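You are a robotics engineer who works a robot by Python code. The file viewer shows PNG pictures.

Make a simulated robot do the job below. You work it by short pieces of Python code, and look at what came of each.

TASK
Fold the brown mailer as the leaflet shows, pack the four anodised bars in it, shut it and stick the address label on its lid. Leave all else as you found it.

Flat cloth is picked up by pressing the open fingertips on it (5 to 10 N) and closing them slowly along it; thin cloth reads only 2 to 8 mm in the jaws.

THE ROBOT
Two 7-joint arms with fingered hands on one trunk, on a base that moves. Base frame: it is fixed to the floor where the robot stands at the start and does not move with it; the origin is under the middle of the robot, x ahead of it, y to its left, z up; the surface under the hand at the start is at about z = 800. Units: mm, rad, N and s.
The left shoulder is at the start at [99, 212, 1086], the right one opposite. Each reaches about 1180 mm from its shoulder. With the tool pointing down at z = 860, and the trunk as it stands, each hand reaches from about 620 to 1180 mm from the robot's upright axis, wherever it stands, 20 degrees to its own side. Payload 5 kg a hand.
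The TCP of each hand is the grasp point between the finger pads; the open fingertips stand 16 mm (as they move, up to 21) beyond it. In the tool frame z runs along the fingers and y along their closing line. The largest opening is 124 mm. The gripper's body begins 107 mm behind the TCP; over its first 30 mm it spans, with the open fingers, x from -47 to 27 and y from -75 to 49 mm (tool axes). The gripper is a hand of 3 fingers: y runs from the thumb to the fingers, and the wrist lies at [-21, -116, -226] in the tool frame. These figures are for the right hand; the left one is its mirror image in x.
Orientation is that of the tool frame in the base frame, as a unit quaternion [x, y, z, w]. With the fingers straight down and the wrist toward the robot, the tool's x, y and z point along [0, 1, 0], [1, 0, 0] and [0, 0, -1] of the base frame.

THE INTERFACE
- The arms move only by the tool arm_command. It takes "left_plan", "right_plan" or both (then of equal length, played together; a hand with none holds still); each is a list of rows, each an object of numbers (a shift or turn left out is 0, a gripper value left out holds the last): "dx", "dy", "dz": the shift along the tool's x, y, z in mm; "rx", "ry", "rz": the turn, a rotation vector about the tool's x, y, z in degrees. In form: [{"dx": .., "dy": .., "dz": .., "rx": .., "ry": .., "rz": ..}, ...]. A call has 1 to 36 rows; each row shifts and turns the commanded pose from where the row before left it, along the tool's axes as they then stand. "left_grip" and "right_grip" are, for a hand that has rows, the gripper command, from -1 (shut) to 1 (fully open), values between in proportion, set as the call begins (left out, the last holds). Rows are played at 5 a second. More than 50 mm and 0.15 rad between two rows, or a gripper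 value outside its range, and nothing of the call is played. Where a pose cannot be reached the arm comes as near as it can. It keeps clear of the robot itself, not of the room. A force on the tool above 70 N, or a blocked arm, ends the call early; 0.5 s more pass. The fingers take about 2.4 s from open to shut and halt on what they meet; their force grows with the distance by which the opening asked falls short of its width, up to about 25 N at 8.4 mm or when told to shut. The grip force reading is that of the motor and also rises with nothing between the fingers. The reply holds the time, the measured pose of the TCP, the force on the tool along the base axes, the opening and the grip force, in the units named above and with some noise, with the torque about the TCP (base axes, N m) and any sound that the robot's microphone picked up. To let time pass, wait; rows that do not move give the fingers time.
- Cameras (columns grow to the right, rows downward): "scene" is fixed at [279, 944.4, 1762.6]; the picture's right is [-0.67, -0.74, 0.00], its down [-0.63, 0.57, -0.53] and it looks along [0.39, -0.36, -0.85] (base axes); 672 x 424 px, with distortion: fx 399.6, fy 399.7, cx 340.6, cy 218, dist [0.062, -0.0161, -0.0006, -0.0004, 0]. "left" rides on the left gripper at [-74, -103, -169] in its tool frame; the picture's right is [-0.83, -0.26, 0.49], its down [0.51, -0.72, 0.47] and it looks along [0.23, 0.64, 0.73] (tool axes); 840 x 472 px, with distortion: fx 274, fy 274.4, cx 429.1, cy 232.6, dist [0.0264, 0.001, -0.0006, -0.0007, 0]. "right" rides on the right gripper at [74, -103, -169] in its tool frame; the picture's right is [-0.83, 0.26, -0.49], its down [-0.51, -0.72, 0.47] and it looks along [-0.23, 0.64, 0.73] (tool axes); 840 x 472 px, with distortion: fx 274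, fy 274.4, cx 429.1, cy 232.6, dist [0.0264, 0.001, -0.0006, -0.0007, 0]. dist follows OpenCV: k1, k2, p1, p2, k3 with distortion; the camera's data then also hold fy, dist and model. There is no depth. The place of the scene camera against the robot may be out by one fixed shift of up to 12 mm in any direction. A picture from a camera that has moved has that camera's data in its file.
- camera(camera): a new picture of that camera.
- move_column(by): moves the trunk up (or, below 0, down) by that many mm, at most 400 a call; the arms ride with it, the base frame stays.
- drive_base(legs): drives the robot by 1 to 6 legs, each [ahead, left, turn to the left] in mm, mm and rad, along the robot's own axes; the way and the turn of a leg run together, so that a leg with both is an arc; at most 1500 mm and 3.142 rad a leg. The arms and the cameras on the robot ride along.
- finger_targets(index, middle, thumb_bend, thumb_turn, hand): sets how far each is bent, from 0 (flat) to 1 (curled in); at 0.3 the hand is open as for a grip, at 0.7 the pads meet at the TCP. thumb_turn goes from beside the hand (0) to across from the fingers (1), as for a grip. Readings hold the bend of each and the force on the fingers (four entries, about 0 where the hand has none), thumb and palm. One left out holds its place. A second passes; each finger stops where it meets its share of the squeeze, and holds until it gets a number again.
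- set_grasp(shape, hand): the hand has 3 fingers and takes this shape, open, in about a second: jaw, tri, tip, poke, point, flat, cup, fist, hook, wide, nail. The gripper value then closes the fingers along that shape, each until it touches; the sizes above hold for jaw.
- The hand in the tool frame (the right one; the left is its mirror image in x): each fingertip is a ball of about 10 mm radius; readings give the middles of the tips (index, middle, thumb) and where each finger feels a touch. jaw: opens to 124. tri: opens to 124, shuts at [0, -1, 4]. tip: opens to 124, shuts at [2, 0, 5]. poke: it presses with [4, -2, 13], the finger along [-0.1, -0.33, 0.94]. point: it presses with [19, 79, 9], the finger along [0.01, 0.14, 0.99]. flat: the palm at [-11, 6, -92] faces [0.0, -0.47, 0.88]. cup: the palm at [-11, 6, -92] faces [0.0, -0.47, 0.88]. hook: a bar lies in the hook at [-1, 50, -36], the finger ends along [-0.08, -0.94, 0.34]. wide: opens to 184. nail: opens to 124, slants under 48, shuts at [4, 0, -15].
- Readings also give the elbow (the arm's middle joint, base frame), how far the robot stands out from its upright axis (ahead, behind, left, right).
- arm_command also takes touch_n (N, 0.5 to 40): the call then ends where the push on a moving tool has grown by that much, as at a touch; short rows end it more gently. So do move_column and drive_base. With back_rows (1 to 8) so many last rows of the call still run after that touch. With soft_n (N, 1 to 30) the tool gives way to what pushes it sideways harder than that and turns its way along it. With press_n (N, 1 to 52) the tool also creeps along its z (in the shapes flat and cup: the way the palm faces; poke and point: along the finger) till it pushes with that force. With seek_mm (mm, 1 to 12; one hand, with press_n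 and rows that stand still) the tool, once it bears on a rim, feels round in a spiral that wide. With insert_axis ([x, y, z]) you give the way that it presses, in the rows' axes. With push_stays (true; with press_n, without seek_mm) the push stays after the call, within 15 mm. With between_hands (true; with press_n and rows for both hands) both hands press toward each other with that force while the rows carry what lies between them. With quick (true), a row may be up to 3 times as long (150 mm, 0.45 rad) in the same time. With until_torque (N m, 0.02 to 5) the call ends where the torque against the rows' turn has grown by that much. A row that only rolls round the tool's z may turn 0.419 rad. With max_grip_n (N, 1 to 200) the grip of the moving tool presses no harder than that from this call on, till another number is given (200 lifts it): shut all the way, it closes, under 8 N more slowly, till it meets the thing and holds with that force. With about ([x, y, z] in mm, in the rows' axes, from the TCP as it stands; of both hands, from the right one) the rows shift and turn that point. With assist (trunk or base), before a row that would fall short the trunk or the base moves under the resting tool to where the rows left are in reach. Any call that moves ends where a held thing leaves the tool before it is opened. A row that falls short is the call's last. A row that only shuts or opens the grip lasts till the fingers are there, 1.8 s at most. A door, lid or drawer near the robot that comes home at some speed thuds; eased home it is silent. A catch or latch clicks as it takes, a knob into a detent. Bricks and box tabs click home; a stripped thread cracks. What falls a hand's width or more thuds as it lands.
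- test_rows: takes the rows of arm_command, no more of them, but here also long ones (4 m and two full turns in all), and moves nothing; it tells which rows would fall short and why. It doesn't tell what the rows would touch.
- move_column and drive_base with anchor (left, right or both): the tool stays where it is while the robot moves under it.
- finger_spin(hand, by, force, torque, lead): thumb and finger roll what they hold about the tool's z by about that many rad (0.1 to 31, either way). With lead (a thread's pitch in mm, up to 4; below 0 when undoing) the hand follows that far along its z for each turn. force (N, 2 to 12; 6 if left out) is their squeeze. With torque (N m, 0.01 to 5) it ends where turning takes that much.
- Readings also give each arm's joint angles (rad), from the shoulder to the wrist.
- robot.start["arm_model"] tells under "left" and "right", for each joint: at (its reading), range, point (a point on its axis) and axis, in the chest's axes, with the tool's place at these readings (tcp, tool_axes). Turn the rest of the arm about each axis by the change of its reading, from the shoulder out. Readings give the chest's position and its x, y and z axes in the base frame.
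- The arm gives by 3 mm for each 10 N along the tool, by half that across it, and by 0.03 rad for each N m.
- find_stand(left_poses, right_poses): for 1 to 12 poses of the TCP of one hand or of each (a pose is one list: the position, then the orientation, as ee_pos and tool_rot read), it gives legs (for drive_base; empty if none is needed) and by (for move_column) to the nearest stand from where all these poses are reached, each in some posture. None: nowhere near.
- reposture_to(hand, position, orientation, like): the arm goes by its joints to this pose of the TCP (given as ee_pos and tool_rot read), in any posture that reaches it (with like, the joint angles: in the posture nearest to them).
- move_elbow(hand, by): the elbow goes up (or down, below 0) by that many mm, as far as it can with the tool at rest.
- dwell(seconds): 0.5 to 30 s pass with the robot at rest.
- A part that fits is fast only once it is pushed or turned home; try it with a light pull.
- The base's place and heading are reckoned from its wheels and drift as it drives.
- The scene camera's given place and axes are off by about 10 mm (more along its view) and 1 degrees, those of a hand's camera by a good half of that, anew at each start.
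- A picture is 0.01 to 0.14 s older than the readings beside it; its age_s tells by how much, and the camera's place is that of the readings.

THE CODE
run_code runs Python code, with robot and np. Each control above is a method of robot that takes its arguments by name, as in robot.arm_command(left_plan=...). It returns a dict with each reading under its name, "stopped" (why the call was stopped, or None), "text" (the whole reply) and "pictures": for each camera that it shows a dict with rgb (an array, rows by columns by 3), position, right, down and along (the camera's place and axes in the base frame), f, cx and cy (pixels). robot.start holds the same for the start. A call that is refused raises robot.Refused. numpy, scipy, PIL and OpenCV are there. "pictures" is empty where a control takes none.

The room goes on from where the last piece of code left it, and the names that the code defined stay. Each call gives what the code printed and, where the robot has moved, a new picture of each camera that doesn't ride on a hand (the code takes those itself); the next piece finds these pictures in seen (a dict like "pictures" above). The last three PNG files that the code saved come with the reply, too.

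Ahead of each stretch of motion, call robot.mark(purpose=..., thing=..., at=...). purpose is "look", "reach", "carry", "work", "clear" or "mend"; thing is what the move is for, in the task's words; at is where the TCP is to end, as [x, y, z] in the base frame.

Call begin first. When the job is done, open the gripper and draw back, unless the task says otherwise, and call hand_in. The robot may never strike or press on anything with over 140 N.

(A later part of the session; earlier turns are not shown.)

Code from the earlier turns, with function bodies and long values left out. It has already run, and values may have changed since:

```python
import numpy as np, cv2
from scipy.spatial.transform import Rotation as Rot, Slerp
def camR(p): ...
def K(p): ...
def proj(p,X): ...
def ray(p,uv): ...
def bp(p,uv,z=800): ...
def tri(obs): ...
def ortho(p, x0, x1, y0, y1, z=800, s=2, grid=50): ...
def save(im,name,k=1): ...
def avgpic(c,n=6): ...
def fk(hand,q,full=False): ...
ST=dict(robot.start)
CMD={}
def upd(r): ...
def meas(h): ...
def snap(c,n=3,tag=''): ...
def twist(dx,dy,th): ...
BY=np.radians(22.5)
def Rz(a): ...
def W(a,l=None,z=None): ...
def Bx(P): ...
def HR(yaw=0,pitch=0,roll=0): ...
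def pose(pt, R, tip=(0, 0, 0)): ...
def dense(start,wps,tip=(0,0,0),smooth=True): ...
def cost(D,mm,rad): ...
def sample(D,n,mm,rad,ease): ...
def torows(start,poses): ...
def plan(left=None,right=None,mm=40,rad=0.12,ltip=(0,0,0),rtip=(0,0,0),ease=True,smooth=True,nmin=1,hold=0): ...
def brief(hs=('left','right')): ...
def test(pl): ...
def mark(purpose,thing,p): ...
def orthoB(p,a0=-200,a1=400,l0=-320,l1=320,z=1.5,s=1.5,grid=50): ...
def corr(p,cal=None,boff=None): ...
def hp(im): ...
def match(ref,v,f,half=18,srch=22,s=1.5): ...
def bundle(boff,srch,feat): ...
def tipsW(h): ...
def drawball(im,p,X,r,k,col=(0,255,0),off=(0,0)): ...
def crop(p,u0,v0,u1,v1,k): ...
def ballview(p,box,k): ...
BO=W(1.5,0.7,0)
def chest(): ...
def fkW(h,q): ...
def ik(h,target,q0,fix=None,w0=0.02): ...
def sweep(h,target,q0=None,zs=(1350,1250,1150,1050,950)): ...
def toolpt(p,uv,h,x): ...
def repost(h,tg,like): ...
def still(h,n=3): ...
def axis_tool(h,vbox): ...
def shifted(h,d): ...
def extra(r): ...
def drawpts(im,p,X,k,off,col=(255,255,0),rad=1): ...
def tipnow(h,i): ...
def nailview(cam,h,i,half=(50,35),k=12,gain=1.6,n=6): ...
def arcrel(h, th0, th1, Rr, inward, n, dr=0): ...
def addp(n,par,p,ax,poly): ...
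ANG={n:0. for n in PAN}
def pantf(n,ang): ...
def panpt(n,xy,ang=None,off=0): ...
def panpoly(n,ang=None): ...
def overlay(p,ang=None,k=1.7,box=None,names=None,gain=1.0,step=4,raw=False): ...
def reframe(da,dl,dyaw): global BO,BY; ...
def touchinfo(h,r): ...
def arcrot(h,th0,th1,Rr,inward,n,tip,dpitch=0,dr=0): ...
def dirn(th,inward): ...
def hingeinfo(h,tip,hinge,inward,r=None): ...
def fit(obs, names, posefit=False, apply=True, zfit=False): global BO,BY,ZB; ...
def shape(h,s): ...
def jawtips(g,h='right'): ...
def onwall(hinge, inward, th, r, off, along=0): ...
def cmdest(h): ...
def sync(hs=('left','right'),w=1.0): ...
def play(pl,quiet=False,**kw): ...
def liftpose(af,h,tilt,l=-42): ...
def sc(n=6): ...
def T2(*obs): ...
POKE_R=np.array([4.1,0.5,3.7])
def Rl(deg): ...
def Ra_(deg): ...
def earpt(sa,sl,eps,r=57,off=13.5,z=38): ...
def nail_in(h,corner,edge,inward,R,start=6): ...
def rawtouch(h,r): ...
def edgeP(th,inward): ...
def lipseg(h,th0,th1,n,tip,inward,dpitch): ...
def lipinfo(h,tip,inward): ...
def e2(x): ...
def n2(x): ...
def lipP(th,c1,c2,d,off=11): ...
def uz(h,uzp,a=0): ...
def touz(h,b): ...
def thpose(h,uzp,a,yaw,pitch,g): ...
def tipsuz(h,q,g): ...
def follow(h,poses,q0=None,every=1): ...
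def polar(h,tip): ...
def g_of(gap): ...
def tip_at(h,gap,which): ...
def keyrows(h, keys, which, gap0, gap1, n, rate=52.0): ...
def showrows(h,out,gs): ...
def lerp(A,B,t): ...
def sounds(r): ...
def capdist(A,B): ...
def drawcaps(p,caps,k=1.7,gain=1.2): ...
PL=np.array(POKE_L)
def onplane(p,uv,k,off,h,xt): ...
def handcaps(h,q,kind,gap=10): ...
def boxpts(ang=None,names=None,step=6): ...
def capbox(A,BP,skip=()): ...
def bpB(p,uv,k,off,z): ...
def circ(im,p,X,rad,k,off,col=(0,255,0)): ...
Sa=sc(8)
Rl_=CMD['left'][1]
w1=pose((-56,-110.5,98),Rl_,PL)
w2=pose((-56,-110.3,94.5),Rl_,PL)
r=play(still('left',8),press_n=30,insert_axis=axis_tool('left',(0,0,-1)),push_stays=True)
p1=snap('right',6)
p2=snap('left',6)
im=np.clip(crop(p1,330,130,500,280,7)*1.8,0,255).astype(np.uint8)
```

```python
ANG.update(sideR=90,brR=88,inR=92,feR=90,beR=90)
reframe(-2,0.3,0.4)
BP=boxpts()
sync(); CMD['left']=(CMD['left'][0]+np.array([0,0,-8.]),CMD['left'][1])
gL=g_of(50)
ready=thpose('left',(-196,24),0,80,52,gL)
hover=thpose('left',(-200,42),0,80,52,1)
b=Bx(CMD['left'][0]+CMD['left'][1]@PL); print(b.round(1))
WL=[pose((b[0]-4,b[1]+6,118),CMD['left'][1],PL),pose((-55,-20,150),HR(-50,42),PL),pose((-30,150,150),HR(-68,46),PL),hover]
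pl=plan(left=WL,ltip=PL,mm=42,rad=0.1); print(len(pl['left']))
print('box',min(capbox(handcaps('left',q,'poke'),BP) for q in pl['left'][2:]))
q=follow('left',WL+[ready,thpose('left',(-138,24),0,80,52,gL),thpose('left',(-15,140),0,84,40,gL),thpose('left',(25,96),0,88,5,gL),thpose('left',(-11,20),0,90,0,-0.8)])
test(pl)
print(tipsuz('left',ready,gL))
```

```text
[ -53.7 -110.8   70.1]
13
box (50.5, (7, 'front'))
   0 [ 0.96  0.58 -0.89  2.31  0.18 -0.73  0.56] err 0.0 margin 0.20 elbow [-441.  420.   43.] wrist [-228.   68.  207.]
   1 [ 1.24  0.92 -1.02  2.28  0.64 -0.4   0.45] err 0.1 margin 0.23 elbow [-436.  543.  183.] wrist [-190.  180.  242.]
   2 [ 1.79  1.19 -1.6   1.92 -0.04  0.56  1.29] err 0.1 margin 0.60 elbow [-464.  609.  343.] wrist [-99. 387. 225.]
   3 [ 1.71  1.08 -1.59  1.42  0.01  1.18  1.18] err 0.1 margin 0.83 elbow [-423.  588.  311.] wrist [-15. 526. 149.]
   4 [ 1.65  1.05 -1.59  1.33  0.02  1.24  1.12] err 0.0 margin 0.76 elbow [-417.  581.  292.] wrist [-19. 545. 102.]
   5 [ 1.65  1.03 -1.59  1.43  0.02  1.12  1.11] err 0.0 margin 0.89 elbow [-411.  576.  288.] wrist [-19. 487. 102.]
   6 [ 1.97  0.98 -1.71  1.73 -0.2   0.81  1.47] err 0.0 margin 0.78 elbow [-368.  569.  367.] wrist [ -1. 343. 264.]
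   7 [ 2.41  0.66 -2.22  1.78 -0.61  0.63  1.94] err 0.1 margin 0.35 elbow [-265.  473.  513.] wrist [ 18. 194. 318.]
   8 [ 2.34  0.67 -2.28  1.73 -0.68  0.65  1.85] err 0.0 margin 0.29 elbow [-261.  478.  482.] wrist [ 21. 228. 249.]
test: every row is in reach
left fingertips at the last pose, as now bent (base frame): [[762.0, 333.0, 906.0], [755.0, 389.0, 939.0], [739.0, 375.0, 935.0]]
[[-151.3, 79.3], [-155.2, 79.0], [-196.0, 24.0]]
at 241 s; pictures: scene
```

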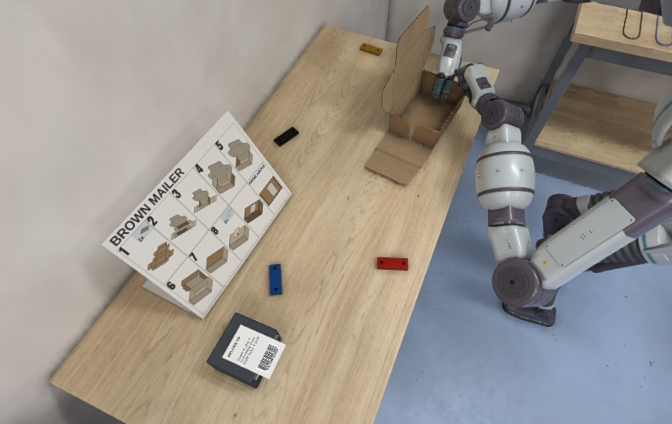

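```python
BO_s,BY_s=BO.copy(),BY
def turned(dy,piv=(0,-115)):
    global BO,BY
    P=W(piv[0],piv[1],0); BY=BY+np.radians(dy); BO=P-Rz(BY)@np.array([piv[0],piv[1],0.])
qm=np.array([1.06,1.01,-0.73,1.67,2.4,-1.0,-1.47])
for dy in (0,11,18):
    BO,BY=BO_s.copy(),BY_s; turned(dy); print('turn',dy)
    for nm,t in [('ready',thpose('left',(-196,24),0,80,52,gL)),('pinch',thpose('left',(-11,20),0,90,0,-0.8))]:
        print(' ',nm); sweep('left',t,qm,zs=(1000,1100,1200))
BO,BY=BO_s.copy(),BY_s
print(Bx(ST['chest position']).round())
```

```text
turn 0
  ready
   1000 [ 1.23  0.97 -0.91  1.33  2.77 -1.29 -1.77] err 0.0 margin 0.09 elbow [-451.  559.  200.]
   1100 [ 1.35  1.02 -1.1   1.34  2.86 -1.26 -1.82] err 7.5 margin 0.00 elbow [-444.  571.  231.]
   1200 [ 1.39  1.03 -1.16  1.36  2.86 -1.24 -1.82] err 17.5 margin 0.00 elbow [-443.  575.  244.]
  pinch
   1000 [ 1.46  0.73 -1.03  1.73  1.63 -1.3  -0.89] err 0.0 margin 0.71 elbow [-333.  490.  200.]
   1100 [ 1.77  0.8  -1.48  1.73  1.85 -1.04 -0.94] err 0.0 margin 0.79 elbow [-311.  517.  300.]
   1200 [ 2.1   0.77 -1.93  1.72  2.12 -0.81 -1.07] err 0.0 margin 0.64 elbow [-286.  510.  400.]
turn 11
  ready
   1000 [ 0.8   1.13 -0.57  1.68  2.78 -1.   -1.78] err 0.0 margin 0.08 elbow [-428.  684.  200.]
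   1100 [ 0.91  1.19 -0.73  1.69  2.86 -0.97 -1.84] err 8.5 margin 0.00 elbow [-417.  695.  232.]
   1200 [ 0.97  1.22 -0.8   1.71  2.86 -0.95 -1.83] err 19.4 margin 0.00 elbow [-414.  700.  247.]
  pinch
   1000 [ 1.4   0.82 -1.03  1.91  1.51 -1.18 -0.62] err 0.0 margin 0.60 elbow [-245.  579.  200.]
   1100 [ 1.74  0.9  -1.48  1.91  1.68 -0.92 -0.63] err 0.0 margin 0.60 elbow [-216.  599.  300.]
   1200 [ 2.1   0.86 -1.94  1.91  1.88 -0.68 -0.7 ] err 0.0 margin 0.60 elbow [-189.  588.  400.]
turn 18
  ready
   1000 [ 0.44  1.15 -0.27  1.87  2.77 -0.83 -1.8 ] err 0.0 margin 0.09 elbow [-398.  753.  200.]
   1100 [ 0.5   1.23 -0.38  1.88  2.86 -0.8  -1.87] err 8.8 margin 0.00 elbow [-384.  764.  233.]
   1200 [ 0.53  1.27 -0.41  1.9   2.86 -0.77 -1.86] err 20.1 margin 0.00 elbow [-378.  769.  250.]
  pinch
   1000 [ 1.36  0.87 -1.03  2.02  1.4  -1.12 -0.43] err 0.0 margin 0.49 elbow [-175.  622.  200.]
   1100 [ 1.73  0.94 -1.49  2.02  1.53 -0.87 -0.4 ] err 0.0 margin 0.49 elbow [-142.  637.  300.]
   1200 [ 2.11  0.91 -1.96  2.02  1.67 -0.62 -0.41] err 0.0 margin 0.49 elbow [-114.  622.  400.]
[-599.  -56.  416.]
at 241 s; pictures: none, as the robot has not moved
```

```python
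pl=plan(left=WL,ltip=PL,mm=38,rad=0.09); n=len(pl['left'])
qr=pose(uz('right',(3,62),-3),HR(90,0),(0,0,4)); p0=CMD['right']
ss=lambda t: t*t*(3-2*t)
pl['right']=[lerp(p0,qr,ss(np.clip((i-3)/7,0,1))) for i in range(n)]
print(n,min(capdist(handcaps('left',a,'poke'),handcaps('right',b_,'jaw',28)) for a,b_ in zip(pl['left'],pl['right'])))
mark('reach','left side wall of the mailer',hover[0])
r=play(pl,right_grip=g_of(27),max_grip_n=200)
print(sounds(r))
p1=snap('right',3); p2=snap('left',3)
save(overlay(p2),'a.png'); save(overlay(p1),'b.png')
```

```text
14 (8.7, (8, 0))
L t=245.5 tcp[  5.8 276.9 106.6] err[-1.4 -0.4  5.2] 1.4deg F[ 0.1  0.4 -0.1] gap 0.0 ff[0.0, 0.0, 0.0, 0.0, 0.0, 0.0]
   tips[[1.4, 272.8, 104.7], [10.2, 325.5, 138.9], [-9.6, 316.7, 135.4]] q[1.093, 0.897, -0.567, 1.433, 2.536, -1.293, -1.508] elb[-460.  539.  156.]
R t=245.5 tcp[  -1.7 -116.3   65.8] err[ 1.3 -1.3 -0.2] 0.7deg F[-0.6 -0.3  0.2] gap 25.8 ff[0.0, 0.1, 0.0, 0.0, 0.0, 0.1]
   tips[[-9.6, -92.9, 61.5], [14.2, -92.8, 60.6], [-0.7, -140.2, 61.7]] q[1.506, 0.925, -1.082, 1.922, 1.616, -1.138, -0.613] elb[-236. -589.  246.]
[]
at 246 s; pictures: scene, a.png, b.png
```

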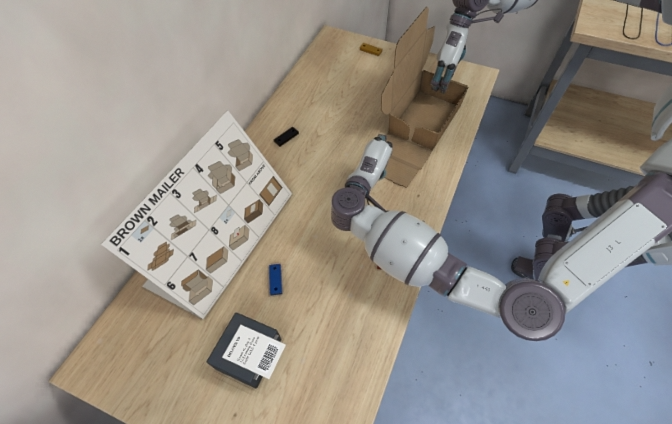

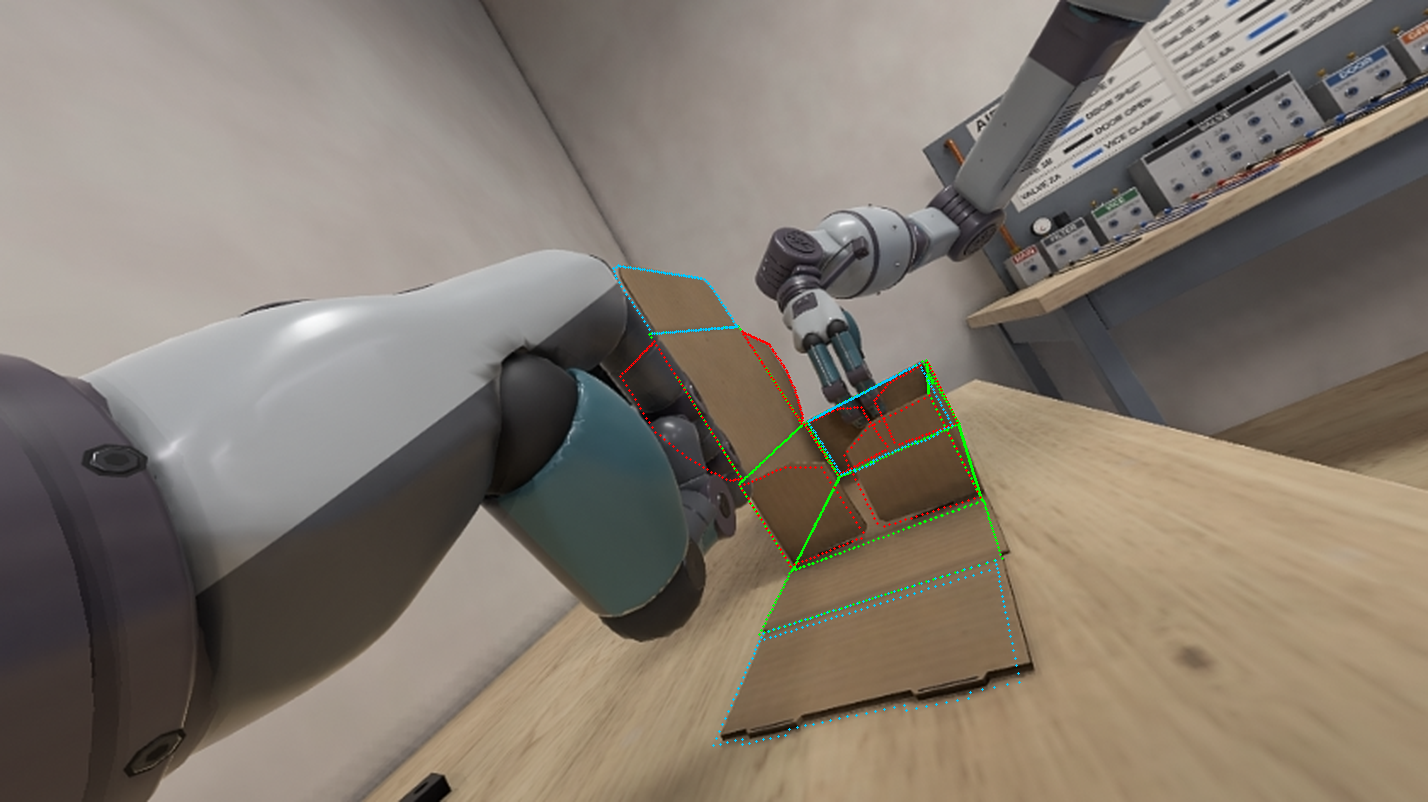

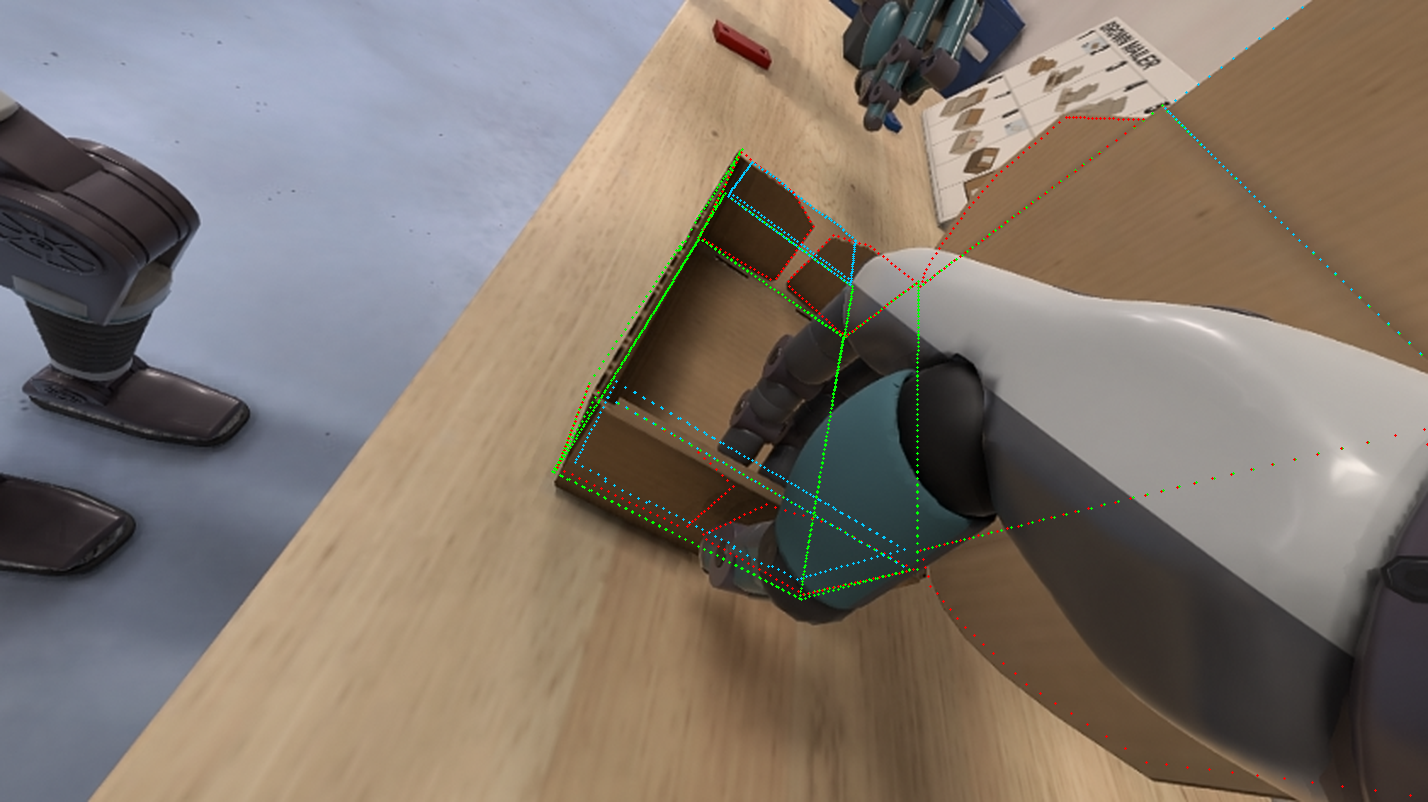

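```python
obs=[(p2,'inL',(-70.5,285),(1032,664),1.7),(p2,'inL',(70.5,285),(722,736),1.7),(p2,'sideL',(-77.5,199),(1010,550),1.7),
     (p1,'sideR',(-77.5,-118),(556,481),1.7),(p1,'sideR',(77.5,-199),(921,577),1.7),(p1,'sideR',(-77.5,-199),(600,409),1.7)]
fit(obs,['sideR'],posefit=True)
sync()
mark('reach','left side wall of the mailer',CMD['left'][0])
r=shape('left','jaw'); brief(['left'])
```

```text
{'sideR': np.float64(90.4), 'da': np.float64(1.1), 'dl': np.float64(-4.5), 'dyaw': np.float64(1.3)} res [0.3, 1.5, 1.8, 1.4, -1.7, 0.2, -1.3, 2.8, -2.7, 0.5, 0.9, -0.1]
  shape left jaw [[-7.4, 66.7, 5.0], [14.5, 63.3, 5.2], [-1.4, -70.1, 3.2]] [0.33, 0.36, 0.32, 0.97]
L t=246.4 tcp[ 11.4 281.6 106.4] err[ 0.1  0.5 -0.2] 0.1deg F[-0.3 -0.1 -0.1] gap 113.0 ff[0.0, 0.0, 0.0, 0.0, 0.1, 0.1]
   tips[[12.2, 235.3, 155.2], [33.4, 240.7, 152.1], [2.4, 322.3, 49.9]] q[1.094, 0.897, -0.569, 1.435, 2.532, -1.293, -1.504] elb[-450.  556.  160.]
at 246 s; pictures: scene
```

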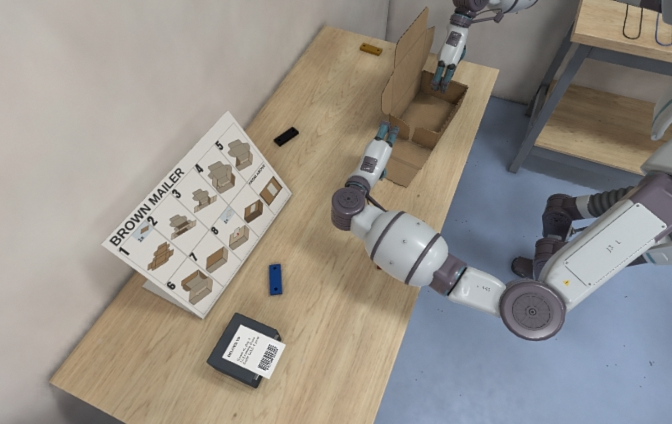

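```python
gL=g_of(56)
ready=thpose('left',(-197,22),0,80,52,gL)
qr=pose(uz('right',(3.3,62),-3),HR(90,0),(0,0,4))
pL,pR=CMD['left'],CMD['right']
n=8
pl={'left':[lerp(pL,ready,ss((i+1)/n)) for i in range(n)],'right':[lerp(pR,qr,min(1,(i+1)/2)) for i in range(n)]}
mark('reach','left side wall of the mailer',ready[0])
r=play(pl,left_grip=gL,right_grip=-1)
touchinfo('right',r)
def rotabout(q,pt,axis,deg,d=(0,0,0)):
    P=W(np.array(pt,float)); R=Rot.from_rotvec(Rz(BY)@np.array(axis,float)*np.radians(deg)).as_matrix()
    return (P+R@(q[0]-P)+Rz(BY)@np.array(d,float),R@q[1])
pR=CMD['right']
rows=[rotabout(pR,(0,-119.3,0),(1,0,0),10.5*ss(t),(0,0,-4*min(1,2.5*t))) for t in np.linspace(0,1,8)[1:]]
mark('work','mailer',rows[-1][0])
r=play({'right':rows}); touchinfo('right',r); brief(['left'])
p2=snap('left',3); save(overlay(p2),'a.png')
```

```text
>> right_touch: [[6.8, 3.1, 5.0], [-15.9, 2.9, 5.4], [-0.1, -7.2, 2.7]]
L t=248.6 tcp[  3.8 295.7  53.1] err[ 0.3  0.8 -1.5] 0.6deg F[ 0.6  0.  -0.6] gap 54.3 ff[0.1, 0.0, 0.1, 0.0, 0.1, 0.1]
   tips[[0.5, 267.3, 79.4], [23.6, 272.0, 80.8], [0.7, 315.3, 20.5]] q[1.035, 0.873, -0.559, 1.361, 2.536, -1.333, -1.606] elb[-458.  547.  143.]
R t=248.6 tcp[  -3.6 -113.9   64.6] err[-0.6  0.8 -1.4] 0.4deg F[-0.2  0.3 -0.9] gap 3.7 ff[15.2, 8.7, 0.0, 0.0, 23.8, 0.0]
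   tips[[-10.1, -104.0, 59.9], [12.5, -104.0, 59.7], [-3.8, -128.0, 62.0]] q[1.504, 0.925, -1.084, 1.915, 1.618, -1.145, -0.628] elb[-252. -581.  250.]
  touch right 0 rel ball (box axes) [-0.2 -6.8 -0.3] at [ -10.4 -110.8   59.6]
  touch right 1 rel ball (box axes) [-0.1 -7.1 -0.5] at [  12.3 -111.1   59.2]
  touch right 2 rel ball (box axes) [ 0.2  6.9 -0.1] at [  -3.5 -121.1   61.9]
  >> right_touch: [[7.2, 4.5, 3.7], [-15.8, 2.4, 4.2], [-0.9, -6.1, 3.0]]
R t=250.2 tcp[  -2.7 -125.6   63.9] err[0.6 0.7 2.7] 0.3deg F[1.  0.6 6.4] gap 4.0 ff[16.5, 9.8, 0.0, 0.0, 24.5, 0.0]
   tips[[-9.3, -115.0, 61.0], [13.3, -114.9, 61.0], [-3.1, -138.3, 58.0]] q[1.396, 0.984, -0.998, 1.892, 1.787, -1.028, -0.817] elb[-287. -605.  238.]
  touch right 0 rel ball (box axes) [-0.6 -5.5 -0. ] at [  -9.9 -120.5   61. ]
  touch right 1 rel ball (box axes) [-0.2 -7.6 -0.7] at [  13.1 -122.5   60.3]
  touch right 2 rel ball (box axes) [1.3 7.2 1.8] at [  -1.8 -131.1   59.8]
L t=250.2 tcp[  3.4 296.1  53.3] err[-0.2  0.8 -0.6] 0.6deg F[-0.2  0.6 -0.3] gap 54.6 ff[0.0, 0.0, 0.0, 0.0, 0.0, 0.0]
   tips[[0.1, 267.7, 79.6], [23.2, 272.3, 81.0], [0.3, 315.7, 20.7]] q[1.035, 0.873, -0.559, 1.361, 2.536, -1.333, -1.606] elb[-458.  547.  143.]
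at 250 s; pictures: scene, a.png
```

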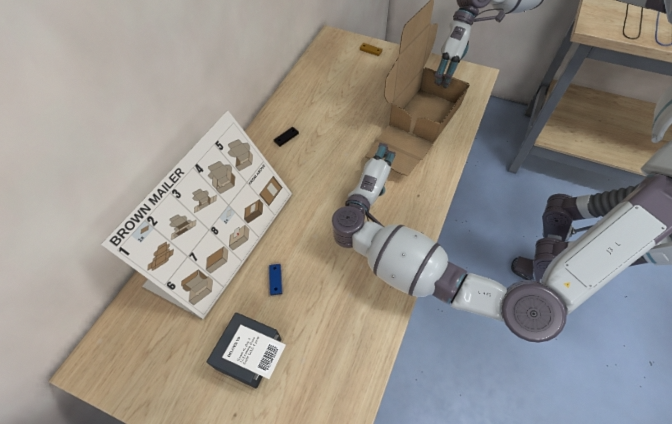

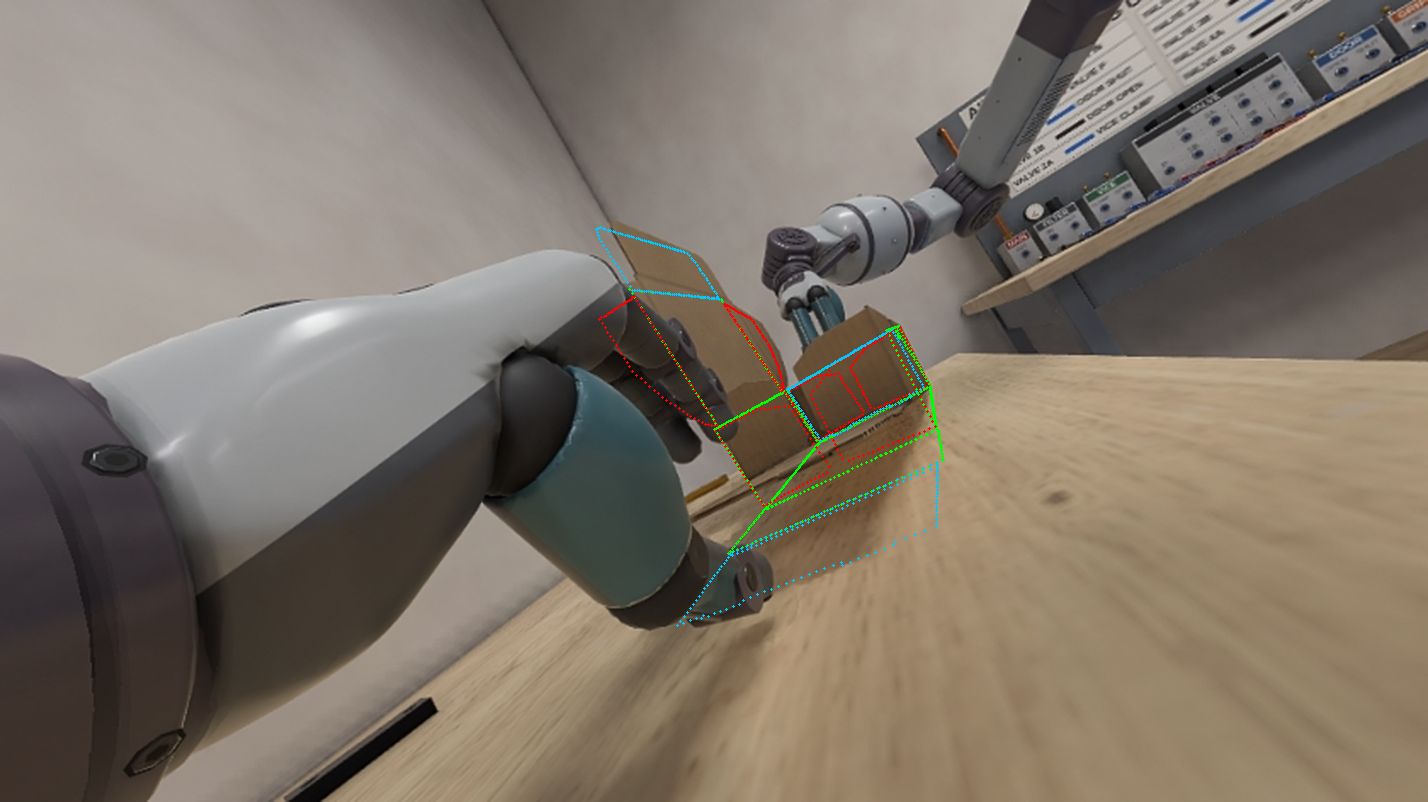

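```python
def onl(p,uv,k,off,ax,val):
    c=corr(p); o=Bx(c['position']); d=ray(c,np.atleast_2d(np.array(uv)/k-0.5+np.array(off)))[0]@Rz(BY)
    return (o+d*(val-o[ax])/d[ax]).round(1)
save(np.clip(crop(p2,380,180,580,340,6)*1.5,0,255).astype(np.uint8),'a.png')
for uv in [(693,517),(830,455),(915,405)]: print(onl(p2,uv,1.7,(0,0),1,280))
Sa=sc(6); save(crop(Sa,340,0,500,200,5),'b.png')
```

```text
[ 32.8 280.   47.2]
[-45.9 280.   44.7]
[-87.2 280.   47.8]
at 250 s; pictures: a.png, b.png
```

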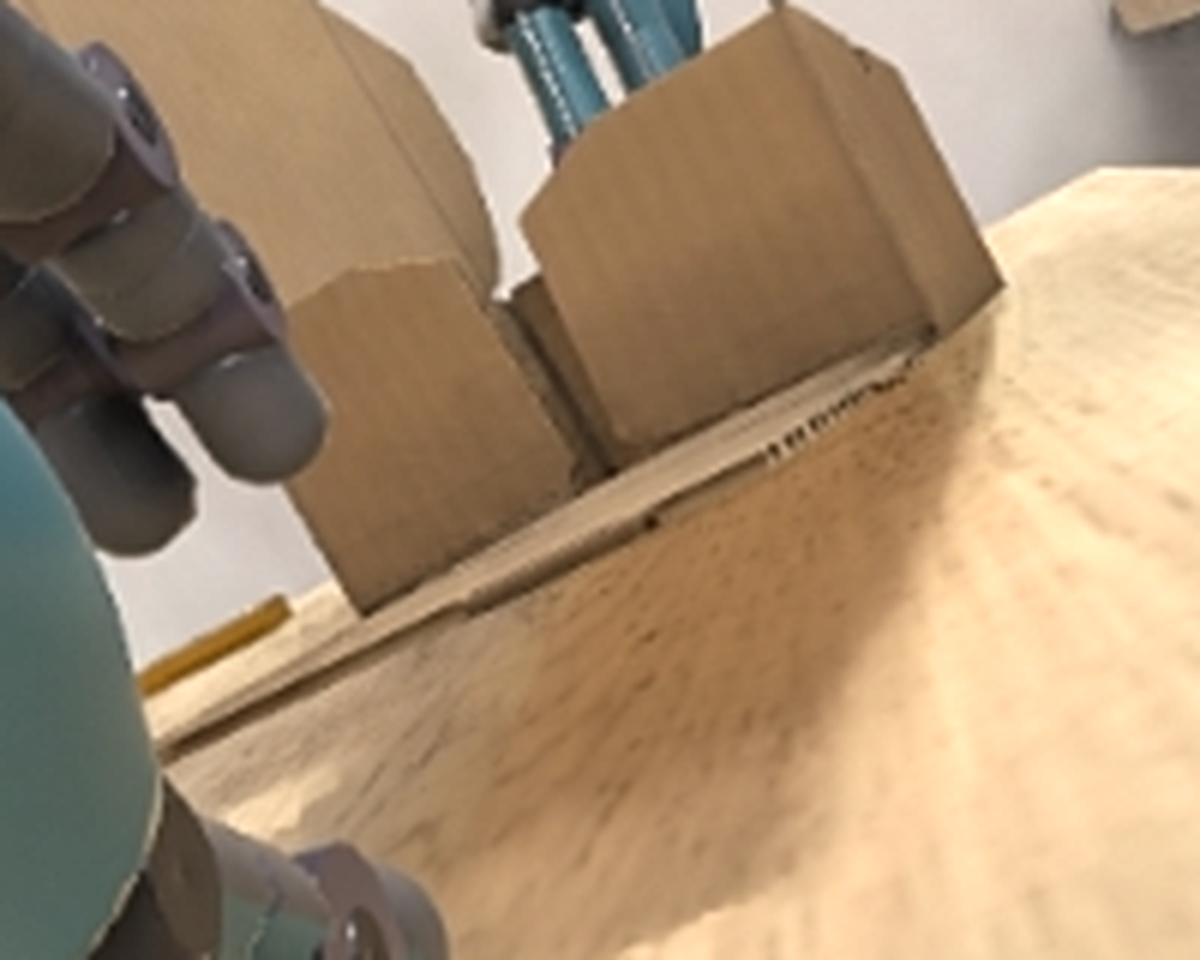

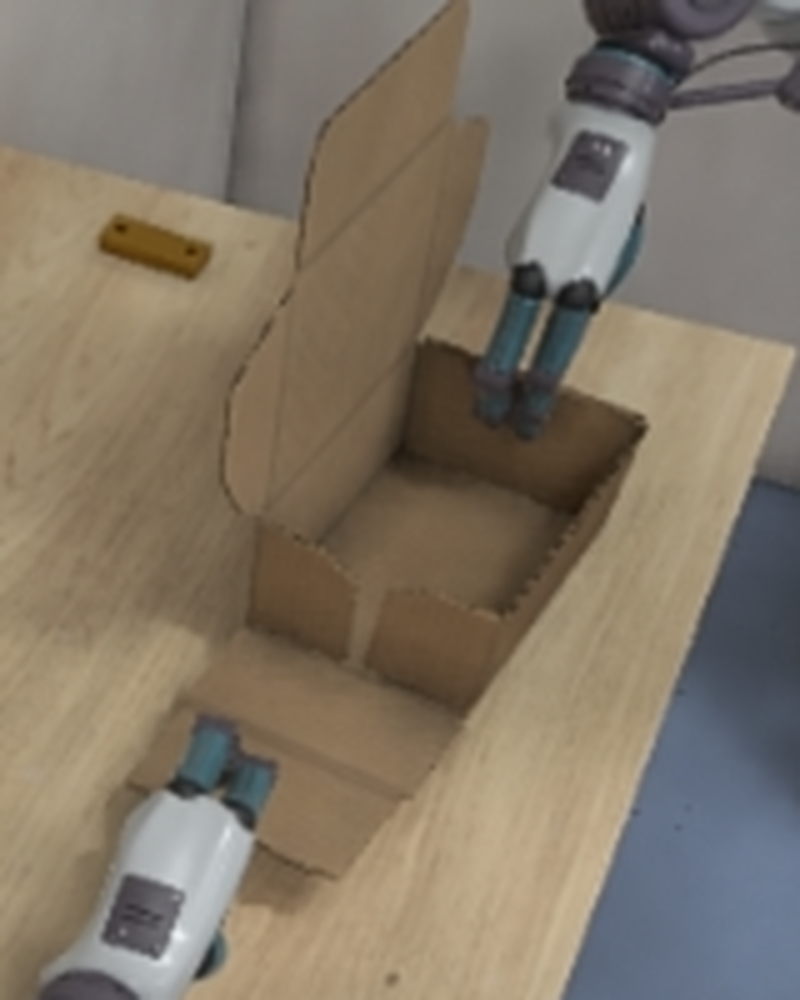

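```python
PR=np.array(POKE_R)
def fpose(h,uzp,a,yaw,pitch,gap):
    s=1 if h=='right' else -1
    return pose(uz(h,uzp,a),HR(s*yaw,pitch),tip_at(h,gap,'f'))
keysL=[(thpose('left',lipP(88,9,9,36),0,84,35,gL),56),(thpose('left',lipP(89,58,13,30),0,87,15,gL),56),(fpose('left',(68,83.5),2,89,-12,18),18),(fpose('left',(68,83),2,89,-11,72),72),(fpose('left',(64,74),2,89,8,72),72),(fpose('left',(58,45),2,90,0,45),45)]
for q,gp in keysL: print(tipsuz('left',q,g_of(gp)))
BP=boxpts()
for (a,l,yaw,pt) in [(5,-39,50,17),(10,-50,35,17),(15,-55,25,17),(20,-60,15,18),(20,-50,25,22)]:
    qr=pose((a,l,12),HR(yaw,pt),PR); C=handcaps('right',qr,'poke')
    print((a,l,yaw,pt),'box',capbox(C,BP),'hands',[capdist(handcaps('left',q,'jaw',gp),C)[0] for q,gp in keysL])
    follow('right',[qr])
```

```text
[[61.1, 171.4], [58.8, 170.9], [-2.5, 127.8]]
[[104.2, 126.6], [103.0, 126.1], [29.7, 107.2]]
[[68.3, 84.0], [67.7, 83.5], [30.5, 92.6]]
[[68.3, 83.5], [67.7, 83.0], [-22.7, 101.7]]
[[64.1, 74.5], [63.7, 74.0], [-27.8, 62.2]]
[[58.0, 45.5], [58.0, 45.0], [-7.6, 46.0]]
(5, -39, 50, 17) box (-0.5, (10, 'brR')) hands [82.1, 25.5, 19.4, 32.5, 51.0, 45.8]
   0 [ 0.94  0.74 -0.66  2.1   0.78 -0.94  0.13] err 0.1 margin 0.41 elbow [-352. -531.   85.] wrist [ -90. -192.  197.]
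(10, -50, 35, 17) box (1.2, (10, 'brR')) hands [90.9, 34.2, 26.9, 40.6, 59.5, 54.9]
   0 [ 0.81  0.6  -0.52  2.17  0.47 -1.11  0.31] err 0.1 margin 0.35 elbow [-389. -484.   30.] wrist [-121. -173.  197.]
(15, -55, 25, 17) box (6.3, (10, 'brR')) hands [95.1, 36.9, 30.0, 43.9, 63.0, 59.0]
   0 [ 0.77  0.52 -0.49  2.19  0.27 -1.22  0.43] err 0.1 margin 0.32 elbow [-401. -453.    7.] wrist [-136. -153.  197.]
(20, -60, 15, 18) box (12.0, (10, 'brR')) hands [99.8, 40.8, 34.2, 48.2, 67.5, 63.9]
   0 [ 0.75  0.45 -0.5   2.21  0.07 -1.3   0.55] err 0.1 margin 0.31 elbow [-411. -425.  -10.] wrist [-149. -132.  194.]
(20, -50, 25, 22) box (8.5, (10, 'brR')) hands [94.1, 36.9, 29.6, 43.4, 62.4, 57.0]
   0 [ 0.67  0.4  -0.39  2.19  0.21 -1.14  0.3 ] err 0.1 margin 0.32 elbow [-442. -411.  -25.] wrist [-145. -155.  181.]
at 250 s; pictures: none, as the robot has not moved
```

```python
c=corr(Sa)
E=Bx(bp(c,np.array([[572,42.],[672,66.],[583,0.]]),850)); print(E.round())
qh=pose((15,-55,120),HR(25,17),PR); qd=pose((15,-55,12),HR(25,17),PR)
up=pose(uz('right',(3.3,118),-3),HR(90,0),(0,0,4))
pl=plan(right=[up,qh,qd],rtip=PR,mm=15,rad=0.05)
q=follow('right',pl['right'],every=4)
sweep('right',qh,np.array(ST['right_joint angles']),zs=(1100,1050,1000))
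```

```text
[[-308. -543.   50.]
 [-624. -564.   50.]
 [-277. -816.   50.]]
   0 [ 1.41  0.98 -1.    1.89  1.78 -1.04 -0.8 ] err 0.0 margin 0.62 elbow [-284. -600.  242.] wrist [  18. -277.  271.]
   4 [ 1.56  0.93 -1.04  1.93  1.68 -1.2  -0.61] err 0.0 margin 0.58 elbow [-248. -582.  270.] wrist [  18. -236.  344.]
   8 [ 1.54  0.96 -1.04  1.99  1.56 -1.11 -0.4 ] err 0.0 margin 0.52 elbow [-257. -590.  270.] wrist [  -6. -233.  343.]
   12 [ 1.51  0.98 -1.04  2.06  1.38 -1.02 -0.15] err 0.0 margin 0.45 elbow [-267. -597.  266.] wrist [ -33. -227.  337.]
   16 [ 1.47  0.97 -1.02  2.13  1.15 -0.98  0.15] err 0.0 margin 0.38 elbow [-271. -596.  255.] wrist [ -59. -214.  330.]
   20 [ 1.42  0.95 -1.    2.19  0.9  -1.02  0.44] err 0.0 margin 0.33 elbow [-272. -588.  237.] wrist [ -86. -196.  322.]
   24 [ 1.36  0.9  -0.97  2.24  0.67 -1.12  0.69] err 0.0 margin 0.27 elbow [-272. -575.  213.] wrist [-111. -175.  314.]
   28 [ 1.31  0.85 -0.95  2.28  0.47 -1.25  0.9 ] err 0.0 margin 0.23 elbow [-272. -559.  189.] wrist [-136. -153.  305.]
   32 [ 1.22  0.85 -0.99  2.24  0.36 -1.16  0.91] err 0.0 margin 0.27 elbow [-292. -560.  166.] wrist [-136. -153.  245.]
   36 [ 1.16  0.84 -1.02  2.19  0.27 -1.09  0.93] err 0.0 margin 0.32 elbow [-308. -559.  148.] wrist [-136. -153.  197.]
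   1100 [ 1.7   0.95 -1.4   2.28  0.47 -1.12  1.17] err 0.0 margin 0.23 elbow [-239. -584.  300.]
   1050 [ 1.51  0.92 -1.19  2.28  0.47 -1.18  1.05] err 0.0 margin 0.23 elbow [-253. -577.  250.]
   1000 [ 1.35  0.87 -0.99  2.28  0.47 -1.24  0.93] err 0.0 margin 0.23 elbow [-268. -563.  200.]
at 250 s; pictures: none, as the robot has not moved
```

```python
sync(['left'])
under=thpose('left',(-137,22),0,80,52,gL)
pL=CMD['left']; pR=CMD['right']; qr=pose(uz('right',(3.3,62),-3),HR(90,0),(0,0,4))
n=10
pl={'left':[lerp(pL,under,ss(min(1,(i+1)/5))) for i in range(n)],
    'right':[lerp(pR,qr,ss(np.clip((i-3.5)/5.5,0,1))) for i in range(n)]}
mark('work','left side wall of the mailer',under[0])
r=play(pl); touchinfo('left',r)
pR=CMD['right']; up=pose(uz('right',(8,122),-1),HR(86,2),(0,0,4))
mark('clear','right side wall of the mailer',up[0])
rows=[lerp(pR,up,t) for t in (0,0,0.1,0.35,0.65,0.9,1)]
r=play({'right':rows},right_grip=g_of(30))
p2=snap('left',3); save(overlay(p2,ang={**ANG,'sideL':10,'brL':2,'inL':2}),'a.png')
```

```text
>> left_touch: [-, -, [-2.5, -36.9, -28.3]] | right_touch: [[8.7, 2.9, 4.8], [-15.3, 3.3, 5.3], [0.0, -6.6, 3.8]]
L t=252.6 tcp[  5.5 234.2  56.5] err[ 2.  -0.7  1.9] 0.1deg F[-0.5  1.2 -0.6] gap 54.9 ff[0.0, 0.0, 0.0, 0.1, 0.6, 0.0]
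   tips[[2.1, 205.9, 82.9], [25.1, 210.7, 84.5], [1.6, 254.6, 24.0]] q[1.018, 0.846, -0.581, 1.471, 2.508, -1.21, -1.583] elb[-454.  537.  131.]
R t=252.6 tcp[  -2.2 -114.4   65.2] err[ 0.8  0.3 -0.8] 0.2deg F[ 0.1 -1.   0.5] gap 3.7 ff[14.5, 8.5, 0.0, 0.0, 23.7, 0.1]
   tips[[-8.7, -104.5, 60.5], [13.9, -104.5, 60.3], [-2.2, -128.4, 61.8]] q[1.515, 0.923, -1.091, 1.906, 1.63, -1.15, -0.637] elb[-249. -575.  250.]
  touch left 2 rel ball (box axes) [-6.2 23.6 20.9] at [ -4.7 278.2  44.9]
R t=255.6 tcp[  -2.6 -111.5  126.5] err[-1.5 -1.4  0.5] 0.5deg F[0.2 0.2 1. ] gap 30.5 ff[0.1, 0.0, 0.0, 0.1, 0.0, 0.0]
   tips[[-9.0, -86.6, 122.4], [15.2, -88.6, 122.0], [-4.3, -137.1, 122.8]] q[1.562, 0.939, -1.037, 1.953, 1.648, -1.173, -0.518] elb[-247. -584.  270.]
at 256 s; pictures: scene, a.png
```

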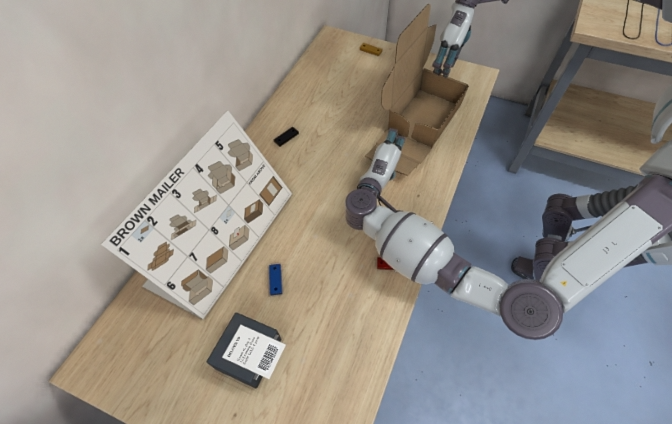

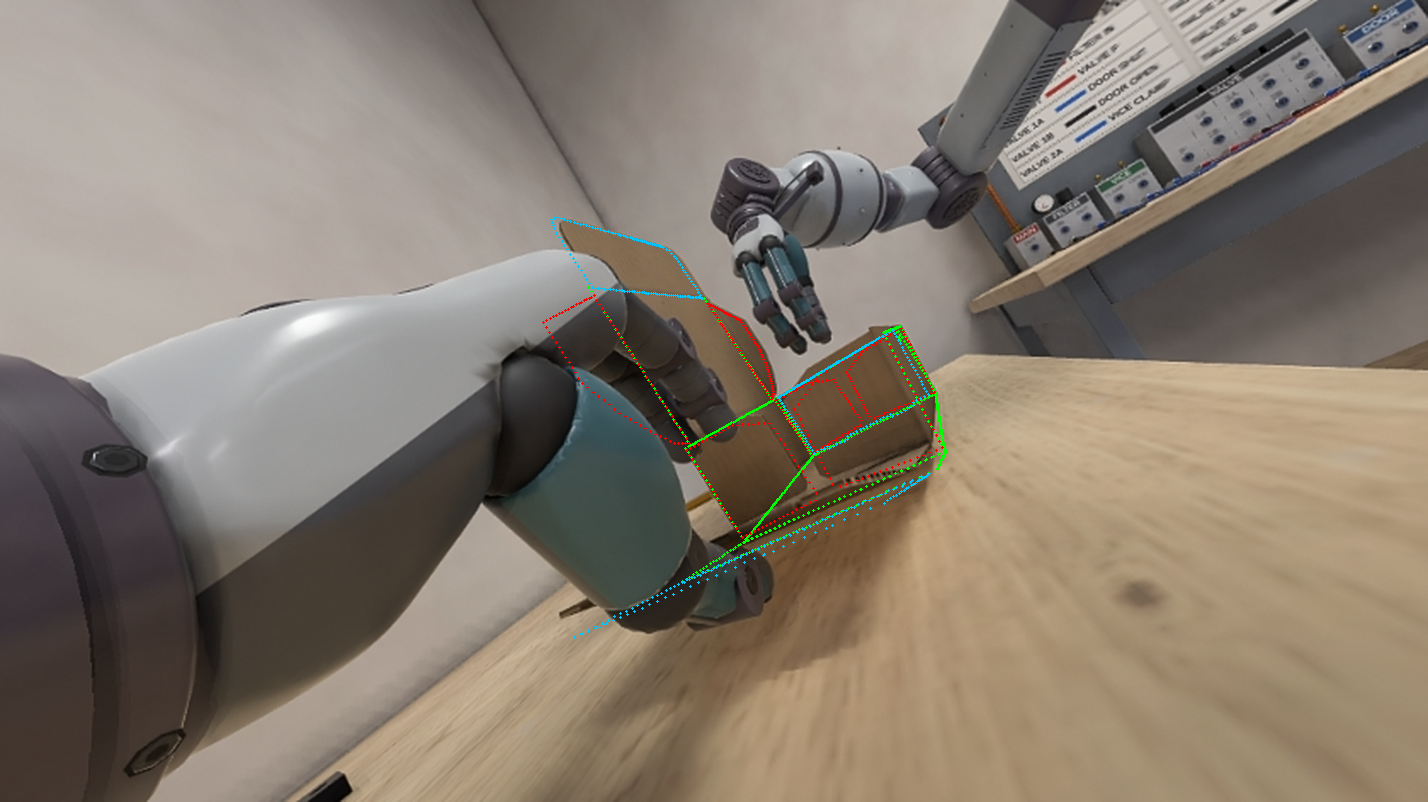

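```python
qh=pose((15,-52,122),HR(25,17),PR); qd=pose((15,-52,17),HR(25,17),PR)
mark('reach','mailer',qd[0])
shape('right','poke')
q,e,m,pts=ik('right',qh,np.array(ST['right_joint angles']),1055)
r=repost('right',qh,q); sync(['right'],0.5)
pl=plan(right=[qd],rtip=PR,mm=28,rad=0.1)
r=play(pl)
mark('work','mailer',qd[0])
r=play(still('right',6),press_n=22,insert_axis=axis_tool('right',(0,0,-1)),push_stays=True)
touchinfo('right',r); brief(['left'])
p2=snap('left',3); p1=snap('right',3); Sa=sc(6)
A_={**ANG,'sideL':13,'brL':2,'inL':2}
save(overlay(p2,ang=A_),'a.png'); save(overlay(p1,ang=A_),'b.png'); save(overlay(Sa,k=6,box=(340,0,500,200),step=6,ang=A_),'c.png')
```

```text
shape right poke [[2.9, 13.6, 6.1], [-12.4, -4.2, -55.1], [50.8, 44.7, -36.3]] [0.64, 0.92, 0.0, 0.1]
  >> left_touch: [-, -, [-1.8, -36.6, -26.6]]
R t=260.1 tcp[ 15.5 -56.4 124.5] err[ 0.1 -0.1 -0.9] 0.3deg F[0.5 0.6 0.1] gap 0.0 ff[0.0, 0.0, 0.1, 0.0, 0.1, 0.0]
   tips[[29.8, -47.1, 121.5], [2.9, -77.0, 176.9], [23.5, 2.8, 172.7]] q[1.564, 0.922, -1.234, 2.288, 0.478, -1.18, 1.08] elb[-243. -578.  262.]
R t=261.9 tcp[ 16.  -56.2  20. ] err[ 0.7  0.2 -0.4] 0.3deg F[ 0.5 -0.1 -0.3] gap 0.0 ff[0.0, 0.1, 0.0, 0.0, 0.0, 0.1]
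   tips[[30.3, -47.1, 17.9], [3.5, -76.7, 72.4], [24.2, 5.2, 68.8]] q[1.419, 0.908, -1.307, 2.203, 0.267, -1.058, 1.134] elb[-265. -576.  212.]
  >> left_mean force: [-0.09, 0.29, -0.48] | left_touch: [-, -, [-1.4, -36.4, -22.9]] | right_mean force: [1.84, -0.26, 14.39] | right_still pressing with: 22 | right_touch: [[5.9, 17.9, 16.9], -, -]
R t=263.6 tcp[ 18.5 -56.1  12.9] err[ 2.8  0.2 -7.3] 1.5deg F[ 4.7 -0.  21.7] gap 0.0 ff[20.9, 0.1, 0.1, 0.0, 0.0, 0.1]
   tips[[30.6, -47.0, 10.2], [4.5, -77.1, 64.7], [25.4, 3.6, 62.6]] q[1.389, 0.904, -1.3, 2.192, 0.215, -1.033, 1.15] elb[-271. -573.  206.]
  touch right 0 rel ball (box axes) [ 5.6  5.7 -7.6] at [ 36.3 -41.3   2.6]
L t=263.6 tcp[  3.9 234.5  55.9] err[-0.7  0.1  0.3] 0.3deg F[-0.8  0.2 -0.7] gap 56.0 ff[0.0, 0.1, 0.0, 0.0, 0.8, 0.0]
   tips[[0.6, 206.1, 82.2], [23.6, 211.0, 83.9], [0.5, 254.5, 22.7]] q[1.019, 0.848, -0.581, 1.473, 2.508, -1.21, -1.581] elb[-454.  537.  131.]
at 264 s; pictures: scene, a.png, b.png, c.png
```

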